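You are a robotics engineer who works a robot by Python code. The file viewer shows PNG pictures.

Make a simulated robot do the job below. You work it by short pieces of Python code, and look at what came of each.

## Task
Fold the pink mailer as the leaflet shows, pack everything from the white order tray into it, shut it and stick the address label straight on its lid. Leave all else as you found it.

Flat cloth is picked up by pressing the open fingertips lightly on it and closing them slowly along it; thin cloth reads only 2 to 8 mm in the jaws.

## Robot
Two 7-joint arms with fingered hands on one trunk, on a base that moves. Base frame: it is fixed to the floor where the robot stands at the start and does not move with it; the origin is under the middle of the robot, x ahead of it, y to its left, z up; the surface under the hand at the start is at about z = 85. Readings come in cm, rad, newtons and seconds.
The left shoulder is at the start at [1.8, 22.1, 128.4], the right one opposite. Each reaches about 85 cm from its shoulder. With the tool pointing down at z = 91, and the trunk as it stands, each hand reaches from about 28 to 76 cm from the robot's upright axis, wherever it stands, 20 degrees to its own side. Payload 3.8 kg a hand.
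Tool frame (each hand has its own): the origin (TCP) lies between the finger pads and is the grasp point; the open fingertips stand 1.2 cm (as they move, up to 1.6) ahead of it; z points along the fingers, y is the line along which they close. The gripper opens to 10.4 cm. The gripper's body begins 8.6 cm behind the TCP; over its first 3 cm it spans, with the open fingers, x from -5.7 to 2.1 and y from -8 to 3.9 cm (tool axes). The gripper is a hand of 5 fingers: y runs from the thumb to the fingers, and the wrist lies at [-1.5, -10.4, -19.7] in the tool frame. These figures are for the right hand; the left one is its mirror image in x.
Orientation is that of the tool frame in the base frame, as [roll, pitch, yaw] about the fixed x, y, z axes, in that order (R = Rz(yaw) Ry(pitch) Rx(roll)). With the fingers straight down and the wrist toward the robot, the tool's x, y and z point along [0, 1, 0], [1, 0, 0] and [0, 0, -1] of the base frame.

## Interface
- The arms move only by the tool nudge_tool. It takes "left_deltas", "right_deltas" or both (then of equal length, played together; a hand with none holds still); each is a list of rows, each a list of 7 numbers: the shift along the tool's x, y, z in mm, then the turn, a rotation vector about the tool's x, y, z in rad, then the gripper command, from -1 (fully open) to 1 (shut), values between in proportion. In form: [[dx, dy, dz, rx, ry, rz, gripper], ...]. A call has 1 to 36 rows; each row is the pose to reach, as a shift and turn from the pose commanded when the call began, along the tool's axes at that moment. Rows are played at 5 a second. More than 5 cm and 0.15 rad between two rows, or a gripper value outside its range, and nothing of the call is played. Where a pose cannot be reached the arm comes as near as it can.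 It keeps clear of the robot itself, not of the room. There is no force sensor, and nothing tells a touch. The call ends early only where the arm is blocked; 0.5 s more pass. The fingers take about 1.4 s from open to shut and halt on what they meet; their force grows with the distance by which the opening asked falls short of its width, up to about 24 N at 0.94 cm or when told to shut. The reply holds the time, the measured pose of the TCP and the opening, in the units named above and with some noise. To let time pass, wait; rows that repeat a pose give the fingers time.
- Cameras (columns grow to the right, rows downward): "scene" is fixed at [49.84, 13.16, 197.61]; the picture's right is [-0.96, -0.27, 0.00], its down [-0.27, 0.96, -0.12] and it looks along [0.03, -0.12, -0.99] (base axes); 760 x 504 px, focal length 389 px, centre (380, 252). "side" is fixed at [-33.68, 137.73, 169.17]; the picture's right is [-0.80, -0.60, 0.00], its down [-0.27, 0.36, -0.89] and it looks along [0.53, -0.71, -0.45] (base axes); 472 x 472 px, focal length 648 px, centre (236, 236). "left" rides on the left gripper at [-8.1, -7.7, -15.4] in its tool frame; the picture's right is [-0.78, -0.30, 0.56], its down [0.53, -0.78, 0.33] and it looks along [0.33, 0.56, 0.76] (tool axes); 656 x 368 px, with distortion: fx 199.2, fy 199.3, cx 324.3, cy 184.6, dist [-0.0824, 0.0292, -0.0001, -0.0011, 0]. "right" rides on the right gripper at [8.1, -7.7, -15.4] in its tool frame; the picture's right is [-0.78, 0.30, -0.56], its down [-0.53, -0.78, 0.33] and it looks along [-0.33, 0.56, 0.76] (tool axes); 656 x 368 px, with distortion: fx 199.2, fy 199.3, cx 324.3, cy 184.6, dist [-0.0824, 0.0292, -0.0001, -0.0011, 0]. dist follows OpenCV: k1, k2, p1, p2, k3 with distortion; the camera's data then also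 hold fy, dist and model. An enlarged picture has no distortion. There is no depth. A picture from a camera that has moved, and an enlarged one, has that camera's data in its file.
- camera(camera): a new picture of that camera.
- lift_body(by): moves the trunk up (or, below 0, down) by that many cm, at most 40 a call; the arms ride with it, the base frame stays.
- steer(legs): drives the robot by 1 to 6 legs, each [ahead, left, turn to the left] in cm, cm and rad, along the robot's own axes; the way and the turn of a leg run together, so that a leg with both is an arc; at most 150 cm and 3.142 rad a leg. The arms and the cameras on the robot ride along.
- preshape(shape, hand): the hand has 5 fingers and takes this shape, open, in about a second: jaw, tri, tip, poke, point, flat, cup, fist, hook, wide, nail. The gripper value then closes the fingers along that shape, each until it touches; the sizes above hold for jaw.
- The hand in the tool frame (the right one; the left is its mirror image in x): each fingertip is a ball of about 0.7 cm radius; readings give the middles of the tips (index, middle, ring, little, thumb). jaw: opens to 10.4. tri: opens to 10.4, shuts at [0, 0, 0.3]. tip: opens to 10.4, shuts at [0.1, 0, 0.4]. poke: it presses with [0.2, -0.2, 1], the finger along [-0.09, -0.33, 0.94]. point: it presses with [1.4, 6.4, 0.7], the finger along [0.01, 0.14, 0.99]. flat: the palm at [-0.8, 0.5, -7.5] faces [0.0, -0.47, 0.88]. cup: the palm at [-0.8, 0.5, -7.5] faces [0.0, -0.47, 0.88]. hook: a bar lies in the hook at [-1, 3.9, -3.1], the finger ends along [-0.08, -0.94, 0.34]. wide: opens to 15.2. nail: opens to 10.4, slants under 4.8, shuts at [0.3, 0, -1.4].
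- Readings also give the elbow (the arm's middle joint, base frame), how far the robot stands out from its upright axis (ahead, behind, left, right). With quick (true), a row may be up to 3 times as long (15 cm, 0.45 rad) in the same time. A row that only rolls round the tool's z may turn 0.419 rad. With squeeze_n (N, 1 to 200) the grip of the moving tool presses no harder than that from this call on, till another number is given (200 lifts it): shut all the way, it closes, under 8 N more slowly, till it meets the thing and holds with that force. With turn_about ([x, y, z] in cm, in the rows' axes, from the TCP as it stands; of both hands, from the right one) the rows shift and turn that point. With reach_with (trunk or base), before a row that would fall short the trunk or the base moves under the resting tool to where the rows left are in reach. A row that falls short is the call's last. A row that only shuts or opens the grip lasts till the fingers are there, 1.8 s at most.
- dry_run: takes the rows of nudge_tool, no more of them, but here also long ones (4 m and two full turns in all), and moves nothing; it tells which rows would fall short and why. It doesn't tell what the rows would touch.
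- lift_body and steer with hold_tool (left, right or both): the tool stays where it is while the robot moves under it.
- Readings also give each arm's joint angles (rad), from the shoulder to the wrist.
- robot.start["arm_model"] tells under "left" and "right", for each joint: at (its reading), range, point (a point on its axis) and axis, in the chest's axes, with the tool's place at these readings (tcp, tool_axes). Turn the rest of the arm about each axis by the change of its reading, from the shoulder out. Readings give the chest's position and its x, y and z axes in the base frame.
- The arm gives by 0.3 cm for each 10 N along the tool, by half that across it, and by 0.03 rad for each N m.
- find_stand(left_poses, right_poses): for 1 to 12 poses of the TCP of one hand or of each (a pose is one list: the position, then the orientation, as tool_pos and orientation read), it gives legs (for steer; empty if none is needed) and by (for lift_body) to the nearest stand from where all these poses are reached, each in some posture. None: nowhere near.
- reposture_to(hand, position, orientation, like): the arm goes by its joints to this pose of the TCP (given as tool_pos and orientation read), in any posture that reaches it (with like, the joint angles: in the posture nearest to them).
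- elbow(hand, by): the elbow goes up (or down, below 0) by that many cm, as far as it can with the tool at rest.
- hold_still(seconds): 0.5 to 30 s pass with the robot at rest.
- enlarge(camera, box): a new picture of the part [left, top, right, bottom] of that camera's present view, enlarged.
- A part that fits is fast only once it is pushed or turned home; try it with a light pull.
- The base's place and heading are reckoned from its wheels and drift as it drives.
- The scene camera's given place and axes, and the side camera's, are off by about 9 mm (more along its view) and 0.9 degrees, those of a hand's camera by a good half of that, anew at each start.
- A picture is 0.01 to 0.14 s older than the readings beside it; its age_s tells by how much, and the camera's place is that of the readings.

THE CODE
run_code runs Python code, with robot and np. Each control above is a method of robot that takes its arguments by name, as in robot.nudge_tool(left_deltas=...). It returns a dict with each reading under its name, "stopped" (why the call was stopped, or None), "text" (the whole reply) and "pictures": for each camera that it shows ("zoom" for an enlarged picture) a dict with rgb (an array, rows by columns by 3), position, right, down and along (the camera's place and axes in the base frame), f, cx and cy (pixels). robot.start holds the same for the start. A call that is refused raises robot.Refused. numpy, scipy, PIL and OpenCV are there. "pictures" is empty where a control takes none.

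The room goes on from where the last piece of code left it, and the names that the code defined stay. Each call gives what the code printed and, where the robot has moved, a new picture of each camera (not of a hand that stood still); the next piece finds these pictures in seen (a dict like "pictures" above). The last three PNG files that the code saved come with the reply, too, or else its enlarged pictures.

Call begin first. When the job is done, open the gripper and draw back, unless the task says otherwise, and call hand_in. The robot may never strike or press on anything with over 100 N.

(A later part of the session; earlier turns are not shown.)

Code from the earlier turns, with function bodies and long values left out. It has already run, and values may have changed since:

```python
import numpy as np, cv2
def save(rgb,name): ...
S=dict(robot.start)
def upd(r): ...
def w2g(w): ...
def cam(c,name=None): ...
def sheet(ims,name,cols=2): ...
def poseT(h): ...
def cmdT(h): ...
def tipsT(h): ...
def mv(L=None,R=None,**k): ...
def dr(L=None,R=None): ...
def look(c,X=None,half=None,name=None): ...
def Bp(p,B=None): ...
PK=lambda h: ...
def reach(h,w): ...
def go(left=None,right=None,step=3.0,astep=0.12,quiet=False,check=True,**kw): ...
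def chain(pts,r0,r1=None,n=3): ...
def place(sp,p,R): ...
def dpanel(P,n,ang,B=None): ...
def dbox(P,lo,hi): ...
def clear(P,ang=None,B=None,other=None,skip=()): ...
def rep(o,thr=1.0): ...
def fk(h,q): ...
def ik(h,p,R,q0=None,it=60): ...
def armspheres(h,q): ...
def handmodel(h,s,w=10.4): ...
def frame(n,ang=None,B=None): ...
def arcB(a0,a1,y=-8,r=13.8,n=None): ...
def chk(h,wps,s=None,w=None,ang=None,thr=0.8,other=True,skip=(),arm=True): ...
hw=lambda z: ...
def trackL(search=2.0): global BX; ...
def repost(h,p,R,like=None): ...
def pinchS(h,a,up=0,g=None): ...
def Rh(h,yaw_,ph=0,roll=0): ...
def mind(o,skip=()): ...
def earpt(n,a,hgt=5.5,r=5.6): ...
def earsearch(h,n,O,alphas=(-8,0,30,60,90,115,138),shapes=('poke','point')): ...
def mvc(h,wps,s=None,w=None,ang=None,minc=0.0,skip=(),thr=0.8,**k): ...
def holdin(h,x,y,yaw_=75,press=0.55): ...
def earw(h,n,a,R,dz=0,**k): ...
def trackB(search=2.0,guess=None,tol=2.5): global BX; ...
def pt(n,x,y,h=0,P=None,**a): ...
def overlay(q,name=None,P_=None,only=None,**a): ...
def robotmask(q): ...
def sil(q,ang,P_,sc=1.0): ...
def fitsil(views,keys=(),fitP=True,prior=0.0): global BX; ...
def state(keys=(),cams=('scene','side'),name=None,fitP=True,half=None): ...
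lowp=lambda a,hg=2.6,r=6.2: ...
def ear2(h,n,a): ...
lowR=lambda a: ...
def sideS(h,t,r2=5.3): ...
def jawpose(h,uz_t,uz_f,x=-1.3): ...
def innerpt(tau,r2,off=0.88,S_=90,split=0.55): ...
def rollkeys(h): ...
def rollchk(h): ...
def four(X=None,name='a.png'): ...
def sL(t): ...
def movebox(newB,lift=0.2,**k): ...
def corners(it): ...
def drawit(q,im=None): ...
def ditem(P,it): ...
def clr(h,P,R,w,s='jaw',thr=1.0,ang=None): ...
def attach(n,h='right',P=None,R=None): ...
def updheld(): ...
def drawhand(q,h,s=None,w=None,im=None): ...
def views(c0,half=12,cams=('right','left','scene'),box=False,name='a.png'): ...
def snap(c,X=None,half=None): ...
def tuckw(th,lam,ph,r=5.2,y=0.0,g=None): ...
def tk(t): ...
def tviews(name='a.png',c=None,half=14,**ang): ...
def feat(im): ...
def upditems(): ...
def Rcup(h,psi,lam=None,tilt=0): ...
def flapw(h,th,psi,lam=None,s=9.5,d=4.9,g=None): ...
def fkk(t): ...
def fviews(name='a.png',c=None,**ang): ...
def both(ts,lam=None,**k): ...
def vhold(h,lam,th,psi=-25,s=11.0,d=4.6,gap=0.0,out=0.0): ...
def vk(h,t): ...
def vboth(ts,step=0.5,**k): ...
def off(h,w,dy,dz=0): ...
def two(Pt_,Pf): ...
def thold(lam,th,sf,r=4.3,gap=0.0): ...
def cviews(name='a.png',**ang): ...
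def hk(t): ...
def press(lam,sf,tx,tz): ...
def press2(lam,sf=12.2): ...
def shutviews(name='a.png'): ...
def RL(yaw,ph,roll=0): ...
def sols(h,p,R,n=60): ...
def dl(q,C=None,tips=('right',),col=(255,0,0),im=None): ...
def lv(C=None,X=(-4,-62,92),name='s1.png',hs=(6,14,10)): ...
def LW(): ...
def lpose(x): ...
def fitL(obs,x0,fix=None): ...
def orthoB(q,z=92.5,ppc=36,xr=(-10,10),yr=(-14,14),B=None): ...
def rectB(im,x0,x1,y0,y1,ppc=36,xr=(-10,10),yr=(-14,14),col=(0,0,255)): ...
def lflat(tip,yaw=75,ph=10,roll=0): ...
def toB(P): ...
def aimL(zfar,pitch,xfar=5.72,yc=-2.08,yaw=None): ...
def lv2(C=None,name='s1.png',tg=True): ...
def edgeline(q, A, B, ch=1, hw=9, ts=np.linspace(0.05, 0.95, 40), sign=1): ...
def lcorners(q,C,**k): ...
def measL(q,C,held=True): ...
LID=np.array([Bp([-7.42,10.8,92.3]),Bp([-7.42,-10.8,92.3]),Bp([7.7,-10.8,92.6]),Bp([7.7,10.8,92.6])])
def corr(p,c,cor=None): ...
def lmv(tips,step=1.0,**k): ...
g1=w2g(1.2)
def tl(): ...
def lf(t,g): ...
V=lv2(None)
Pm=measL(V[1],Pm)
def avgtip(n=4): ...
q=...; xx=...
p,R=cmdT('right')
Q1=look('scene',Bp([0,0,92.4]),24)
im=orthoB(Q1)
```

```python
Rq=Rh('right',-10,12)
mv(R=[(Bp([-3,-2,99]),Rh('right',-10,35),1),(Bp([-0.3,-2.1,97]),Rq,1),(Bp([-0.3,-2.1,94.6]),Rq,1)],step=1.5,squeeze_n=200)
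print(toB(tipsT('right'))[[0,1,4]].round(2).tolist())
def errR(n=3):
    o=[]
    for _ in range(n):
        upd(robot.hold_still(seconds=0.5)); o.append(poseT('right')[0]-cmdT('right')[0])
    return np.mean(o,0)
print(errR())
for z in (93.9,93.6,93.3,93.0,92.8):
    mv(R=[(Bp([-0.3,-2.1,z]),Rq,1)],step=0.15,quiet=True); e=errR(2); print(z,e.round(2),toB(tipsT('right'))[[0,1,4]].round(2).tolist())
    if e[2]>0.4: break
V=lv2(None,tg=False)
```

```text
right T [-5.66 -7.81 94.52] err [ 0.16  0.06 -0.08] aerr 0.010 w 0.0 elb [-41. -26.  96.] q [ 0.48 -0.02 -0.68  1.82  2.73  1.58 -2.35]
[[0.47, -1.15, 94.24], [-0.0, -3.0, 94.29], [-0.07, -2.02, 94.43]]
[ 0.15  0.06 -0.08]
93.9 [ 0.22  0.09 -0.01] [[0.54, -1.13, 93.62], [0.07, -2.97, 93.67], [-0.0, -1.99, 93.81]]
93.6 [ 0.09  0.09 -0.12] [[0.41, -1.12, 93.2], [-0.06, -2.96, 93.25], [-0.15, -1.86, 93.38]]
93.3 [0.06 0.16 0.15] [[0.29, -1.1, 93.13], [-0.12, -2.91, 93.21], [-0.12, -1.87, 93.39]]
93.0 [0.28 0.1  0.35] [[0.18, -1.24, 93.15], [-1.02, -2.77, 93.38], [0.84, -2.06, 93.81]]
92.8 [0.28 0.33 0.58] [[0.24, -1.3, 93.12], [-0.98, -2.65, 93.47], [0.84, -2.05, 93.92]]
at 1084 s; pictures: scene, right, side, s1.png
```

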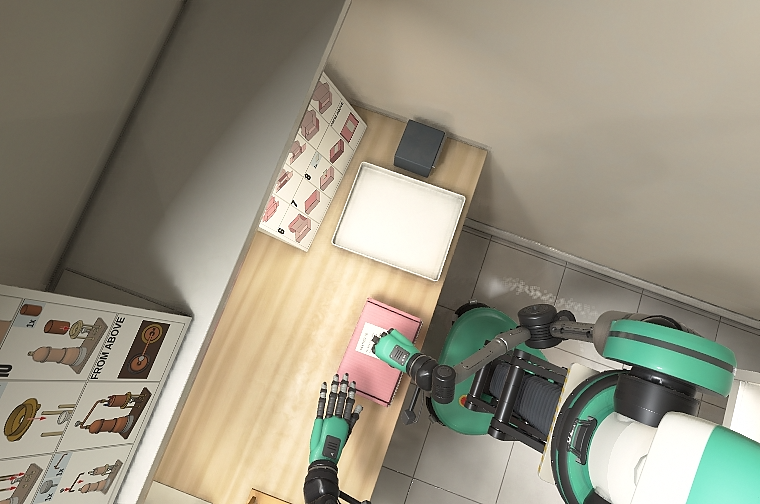

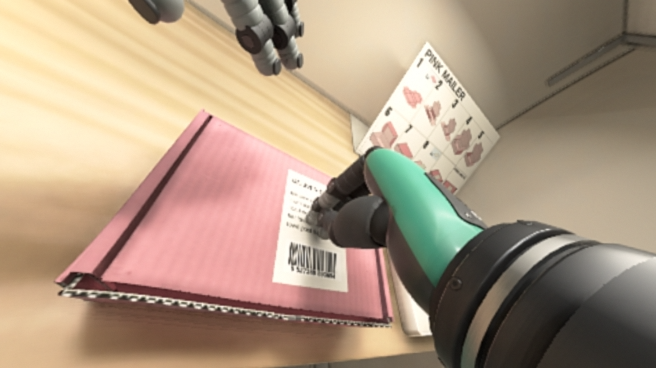

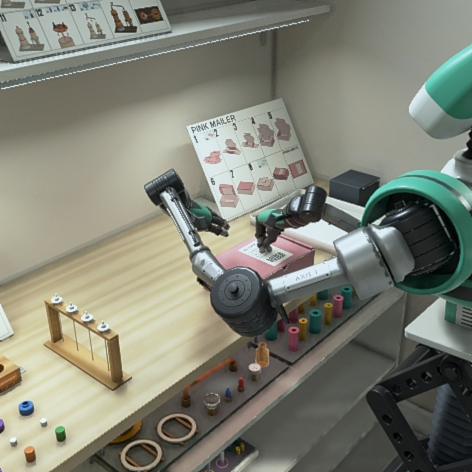

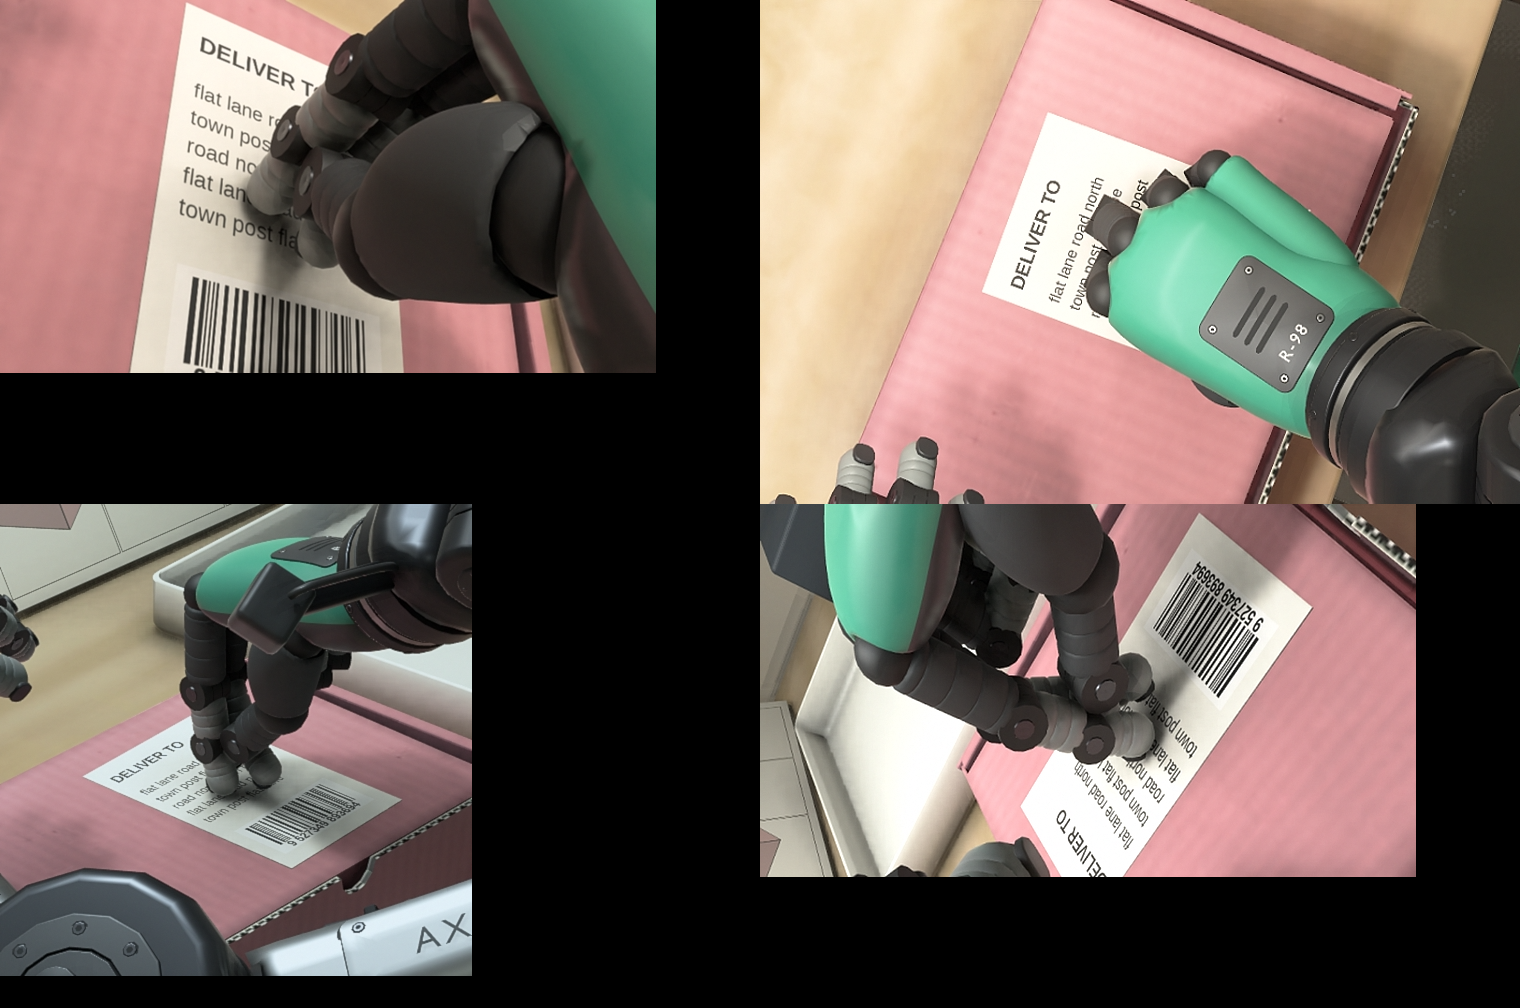

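```python
gq=w2g(0.8); Rq=Rh('right',-8,6)
mv(R=[(Bp([-0.3,-2.1,95]),Rh('right',-10,12),1),(Bp([-0.3,-2.1,95]),Rq,w2g(3)),(Bp([-0.3,-2.1,95]),Rq,w2g(3)),(Bp([-0.3,-2.1,95]),Rq,gq),(Bp([-0.3,-2.1,95]),Rq,gq)],step=0.6)
print(toB(tipsT('right'))[[0,1,4]].round(2).tolist())
for (x_,y_) in [(3.7,-0.1),(3.7,-4.0),(-0.2,-4.2),(-0.2,-0.1),(-4.0,-0.3),(-4.0,-4.2)]:
    z=92.95+0.018*x_
    mv(R=[(Bp([x_,y_,95]),Rq,gq),(Bp([x_,y_,94.0]),Rq,gq)],step=1.0,quiet=True)
    mv(R=[(Bp([x_,y_,z]),Rq,gq)],step=0.2,quiet=True); e=errR(2); print(x_,y_,e.round(2),toB(tipsT('right'))[[0,1,4]].round(1).tolist())
    mv(R=[(Bp([x_,y_,95]),Rq,gq)],step=0.6,quiet=True)
V=lv2(None,tg=False)
```

```text
right T [-5.69 -7.82 94.88] err [ 0.13  0.06 -0.12] aerr 0.008 w 0.56 elb [-40. -26.  97.] q [ 0.54 -0.04 -0.63  1.79  2.85  1.65 -2.42]
[[0.28, -1.33, 94.82], [-0.79, -2.91, 95.39], [0.67, -2.19, 95.48]]
3.7 -0.1 [0.23 0.07 0.36] [[4.3, 0.7, 93.3], [3.3, -1.0, 93.8], [4.7, -0.1, 94.0]]
3.7 -4.0 [0.19 0.09 0.37] [[4.2, -3.1, 93.3], [3.4, -4.8, 93.9], [4.6, -4.0, 93.9]]
-0.2 -4.2 [0.24 0.06 0.27] [[0.4, -3.4, 93.2], [-0.4, -5.0, 93.7], [0.7, -4.3, 93.8]]
-0.2 -0.1 [0.21 0.1  0.2 ] [[0.3, 0.8, 93.1], [-0.5, -0.9, 93.6], [0.7, -0.1, 93.7]]
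-4.0 -0.3 [0.11 0.15 0.33] [[-3.5, 0.6, 93.1], [-4.4, -1.1, 93.7], [-3.2, -0.3, 93.8]]
-4.0 -4.2 [0.16 0.12 0.22] [[-3.4, -3.3, 93.1], [-4.3, -5.0, 93.6], [-3.1, -4.2, 93.7]]
at 1116 s; pictures: scene, right, side, s1.png
```

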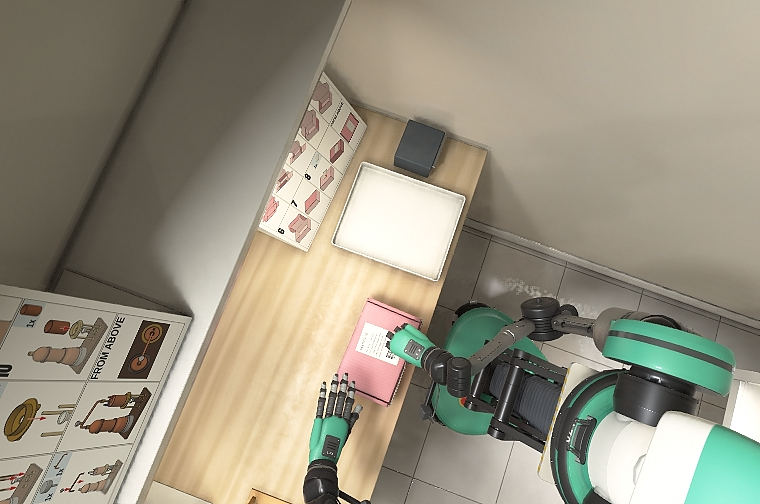

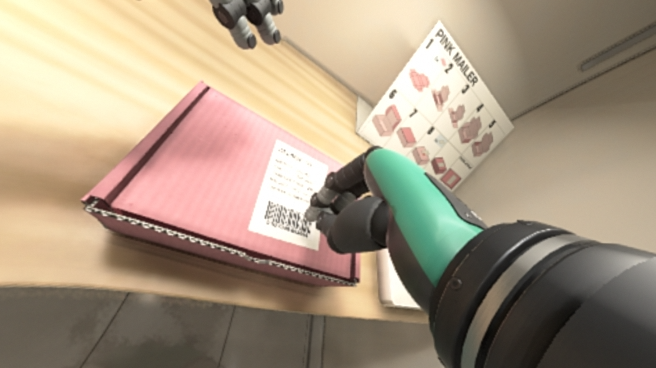

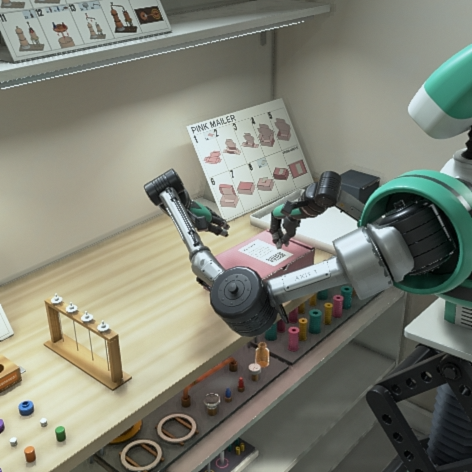

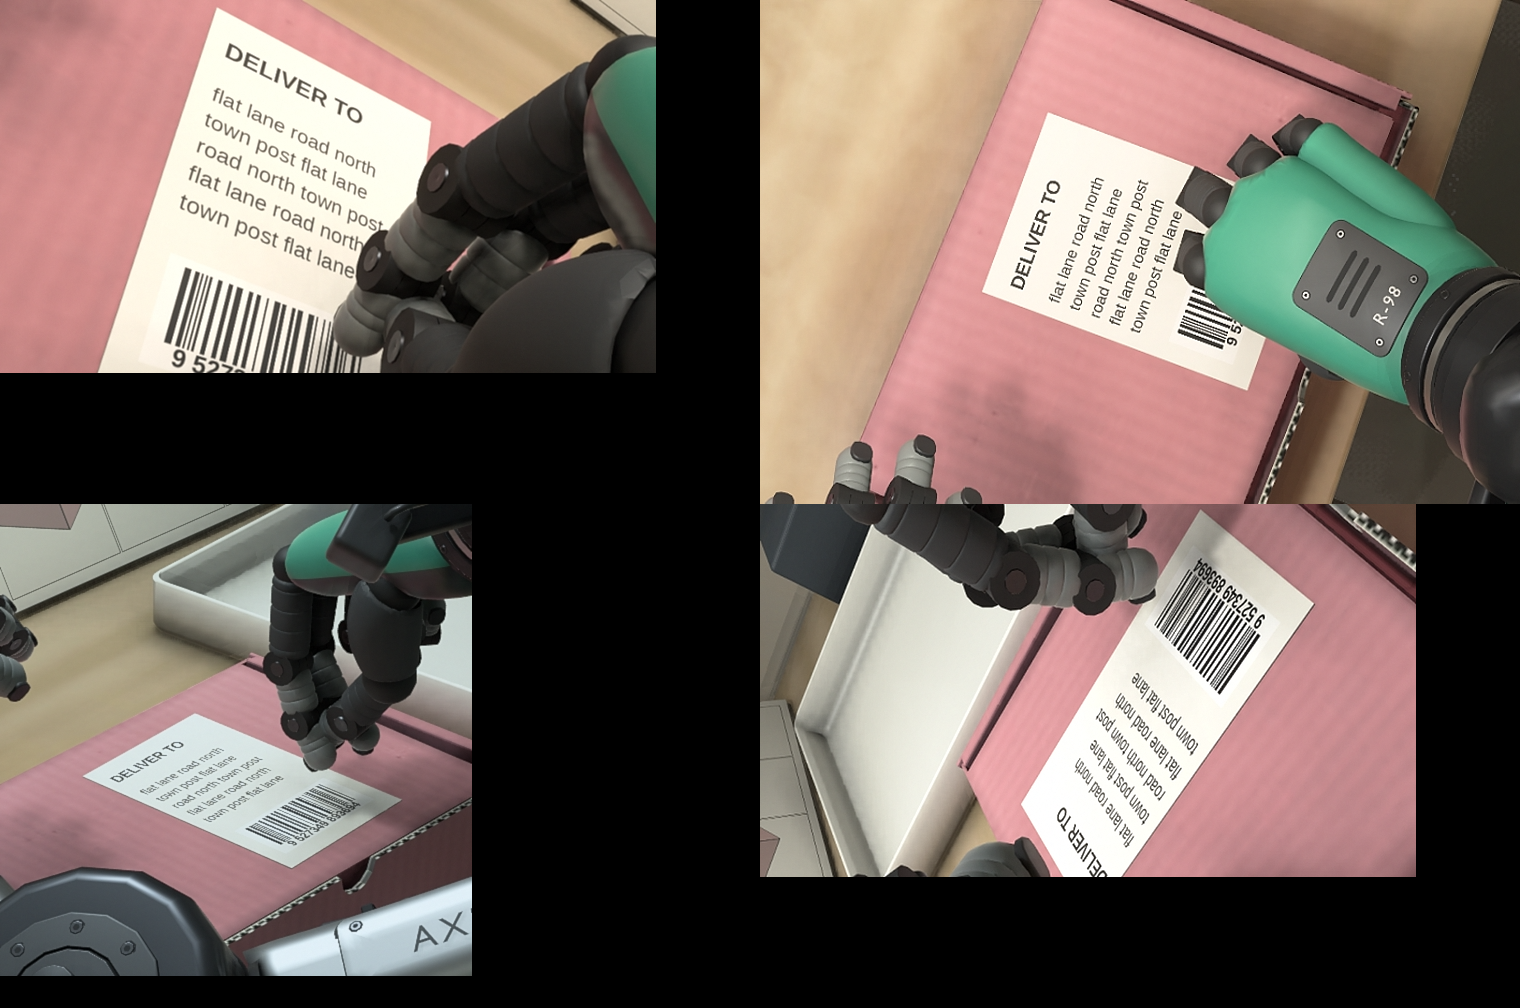

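```python
mv(R=[(Bp([-4,-4.2,102]),Rh('right',-8,25),gq),(Bp([-4,-4.2,102]),Rh('right',-8,25),-1),(Bp([-4,-4.2,102]),Rh('right',-8,25),-1)],step=2)
upd(robot.hold_still(seconds=1.5))
def tr():
    p_,R_=poseT('right'); return (np.array(tipsT('right'))-p_)@R_
print(tr().round(1).tolist(),S['right_grip_width'])
```

```text
right T [ -9.47  -9.61 101.9 ] err [ 0.13  0.21 -0.1 ] aerr 0.007 w 9.82 elb [-42. -30.  96.] q [ 0.46  0.12 -0.79  2.14  2.64  1.65 -2.35]
[[0.8, 5.4, 0.4], [-0.9, 5.9, 0.5], [-2.5, -0.6, -5.6], [-3.6, -0.8, -6.1], [-0.0, -6.0, 0.2]] 9.82
at 1123 s; pictures: scene, right, side
```

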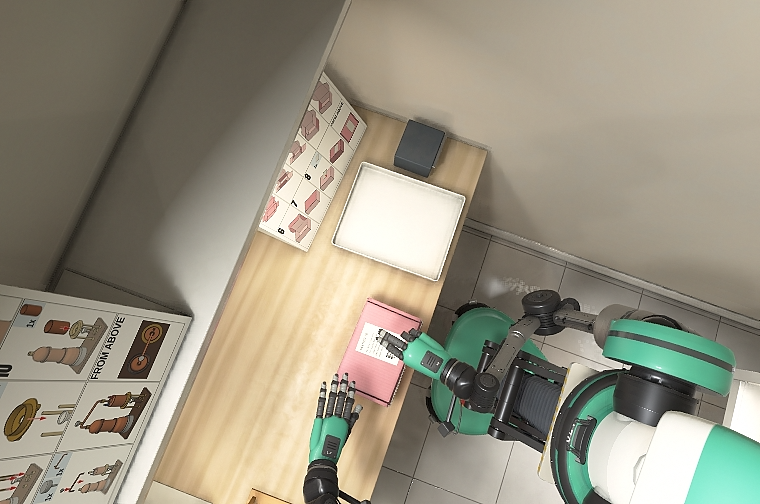

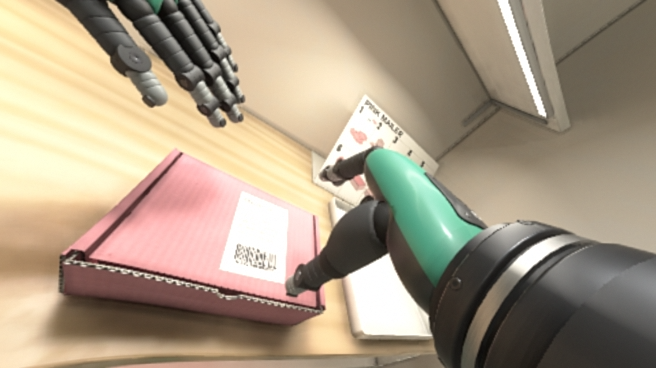

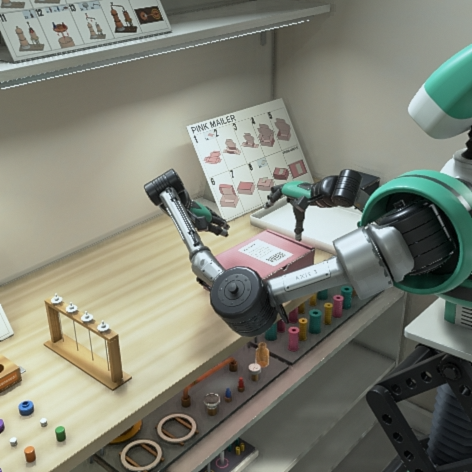

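```python
mvc('right',[(Bp([-4,-6,106]),Rh('right',-10,45),-1),((-12,-22,108),Rh('right',-12,60),-1)],w=10.4,step=2.5,thr=3)
pL,RL_=cmdT('left')
mvc('left',[(pL+[-3,2,4],RL_,-1),(pL+[-12,6,7],RL_,-1)],s='flat',step=2.5,thr=3)
upd(robot.hold_still(seconds=10))
Q2=look('scene',Bp([0,0,92.4]),24); im=orthoB(Q2); save(im,'o.png')
Pn=measL(Q2,Pm,held=False); _=measL(Q2,LID,held=False)
V9=shutviews('a.png')
s0=robot.start['pictures']; sc=cam('scene'); sd=cam('side')
sheet([s0['scene'],sc,s0['side'],sd],'cmp.png')
```

```text
right 10 steps; reach 27.1 34.2 {}
right T [-11.94 -21.84 107.8 ] err [ 0.06  0.16 -0.2 ] aerr 0.007 w 9.82 elb [-49. -45.  99.] q [ 0.23  0.68 -0.8   2.44  2.15  1.33 -1.93]
left 9 steps; reach 40.6 49.9 {}
left T [-11.58  17.56 107.21] err [-0.16 -0.07  0.14] aerr 0.005 w 9.64 elb [-44.  42. 114.] q [ 0.78  1.16 -0.43  1.93  1.8  -1.38 -1.16]
[[460.7, 311.9], [501.5, 195.8], [332.6, 132.9], [290.5, 248.6]]
[[-5.94, 1.48, 92.4], [-5.68, -6.12, 92.4], [5.74, -5.71, 92.55], [5.44, 1.92, 92.55]]
yaws [2.22 2.1  2.22 2.01] far mid [ 5.59 -1.89 92.55] centre [-0.11 -2.11 92.48]
[[427.2, 463.8], [555.1, 137.3], [337.0, 46.4], [202.8, 369.2]]
[[-7.44, 10.74, 92.3], [-7.51, -10.81, 92.3], [7.57, -10.85, 92.6], [7.66, 10.72, 92.6]]
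yaws [-0.06 -0.17 -0.25 -0.19] far mid [ 7.61 -0.06 92.6 ] centre [ 0.07 -0.05 92.45]
at 1137 s; pictures: scene, right, left, side, o.png, a.png, cmp.png
```

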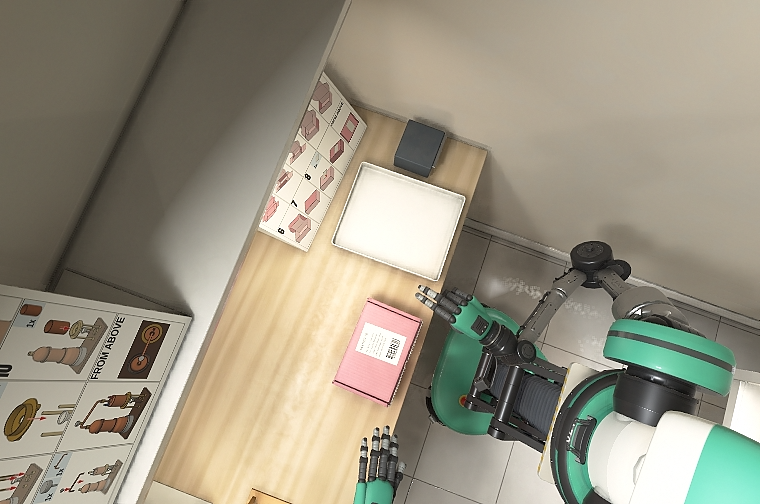

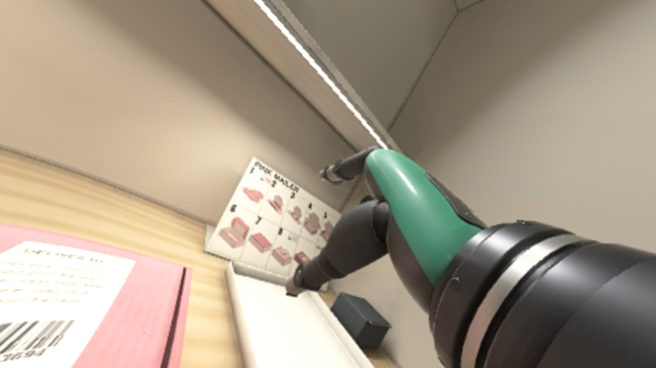

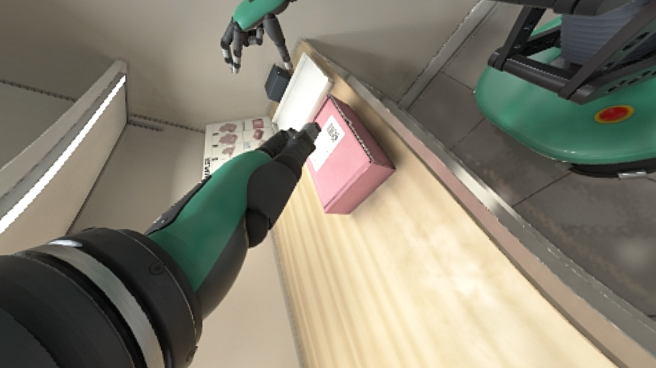

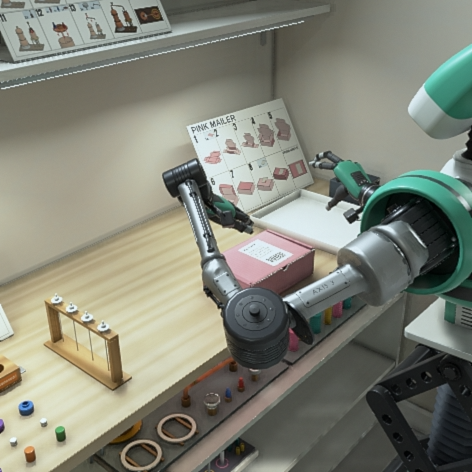

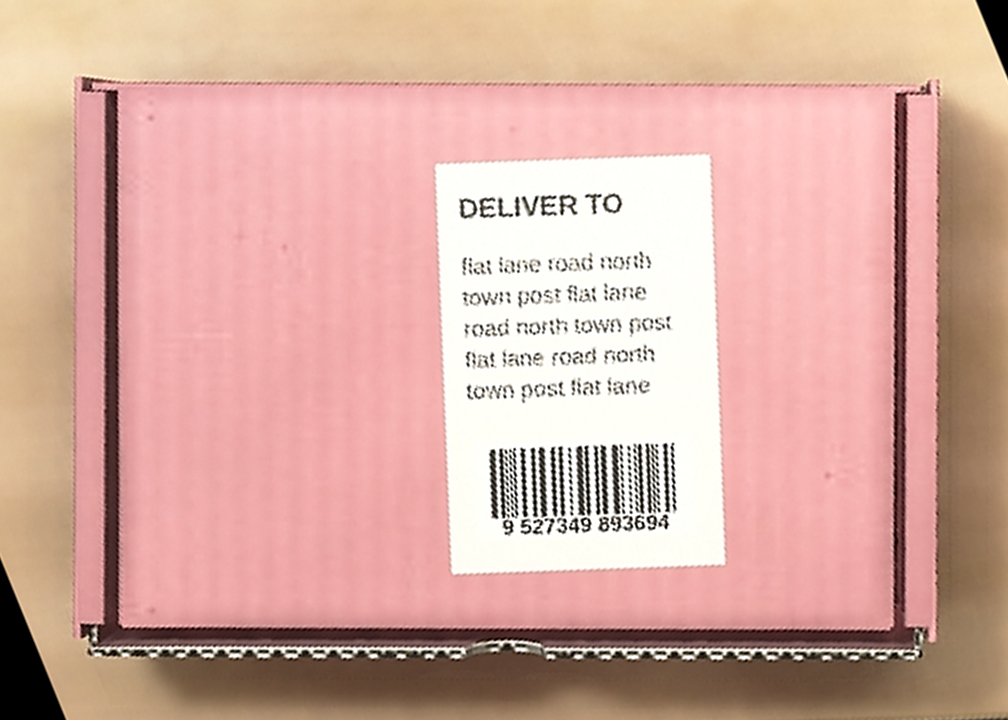

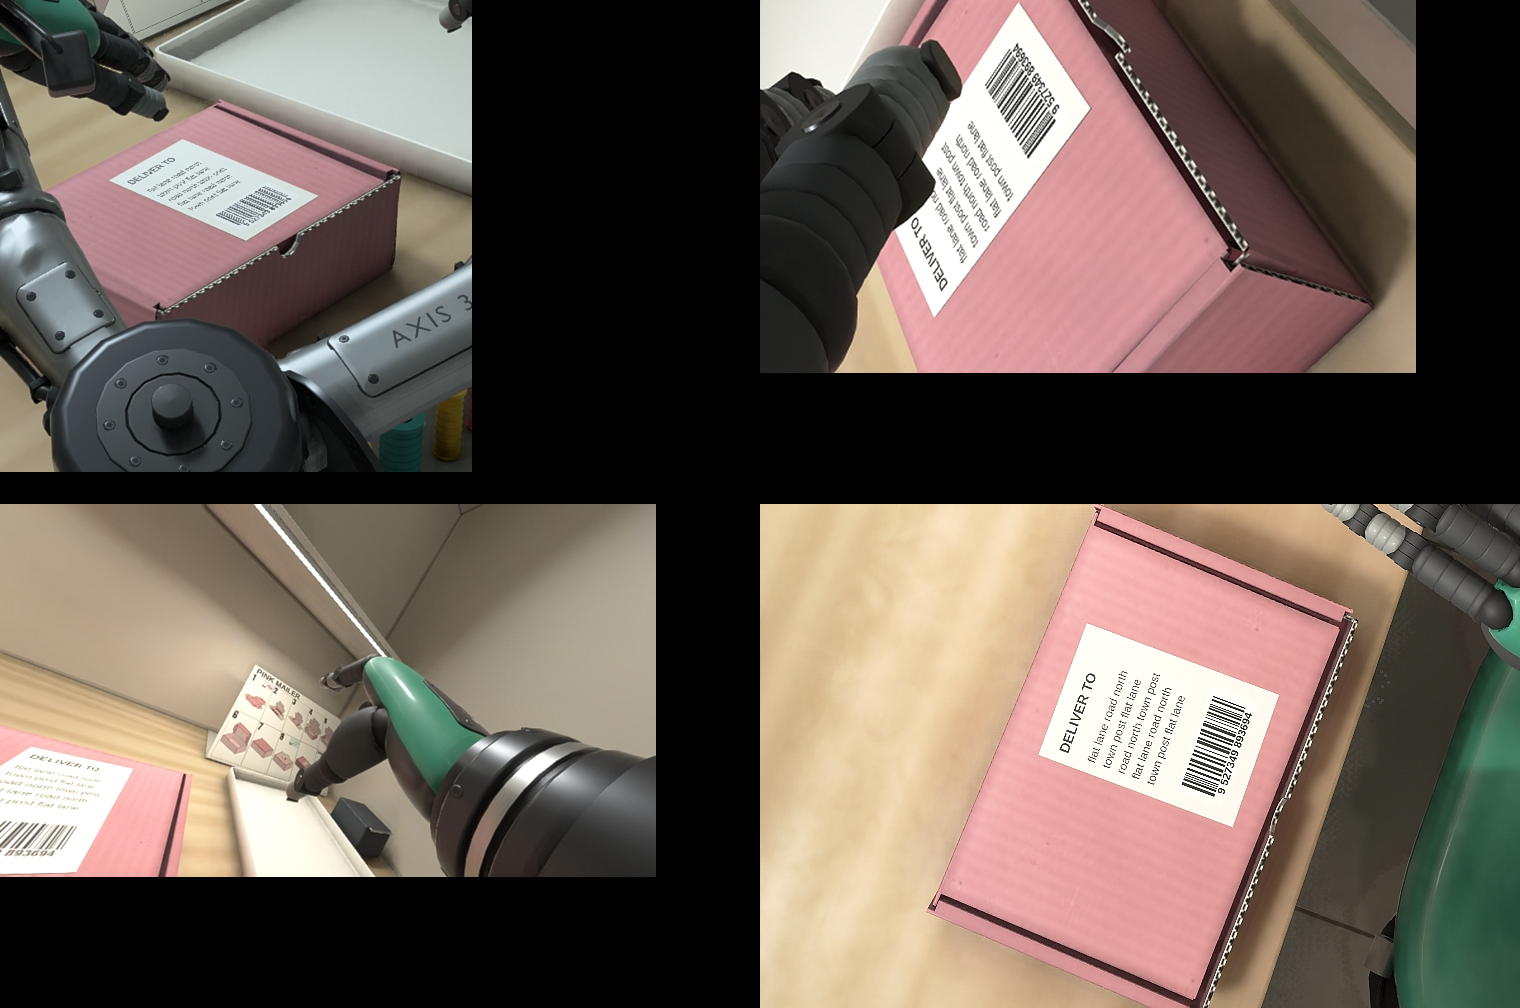

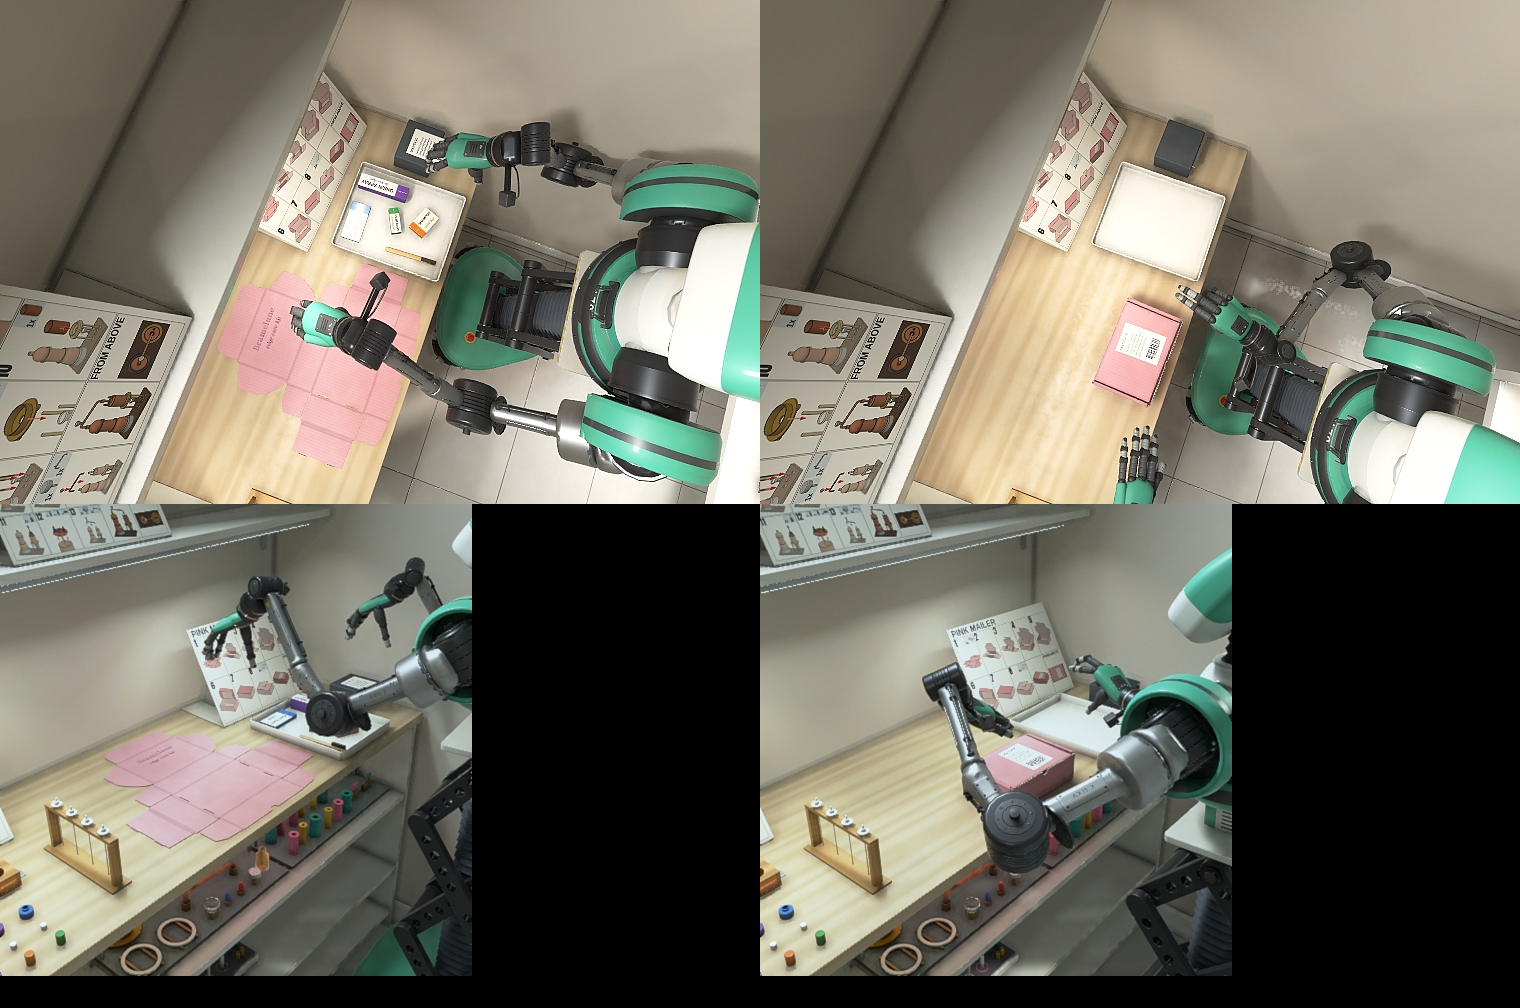

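Request:
hand_in()

```text
Handed in.
```

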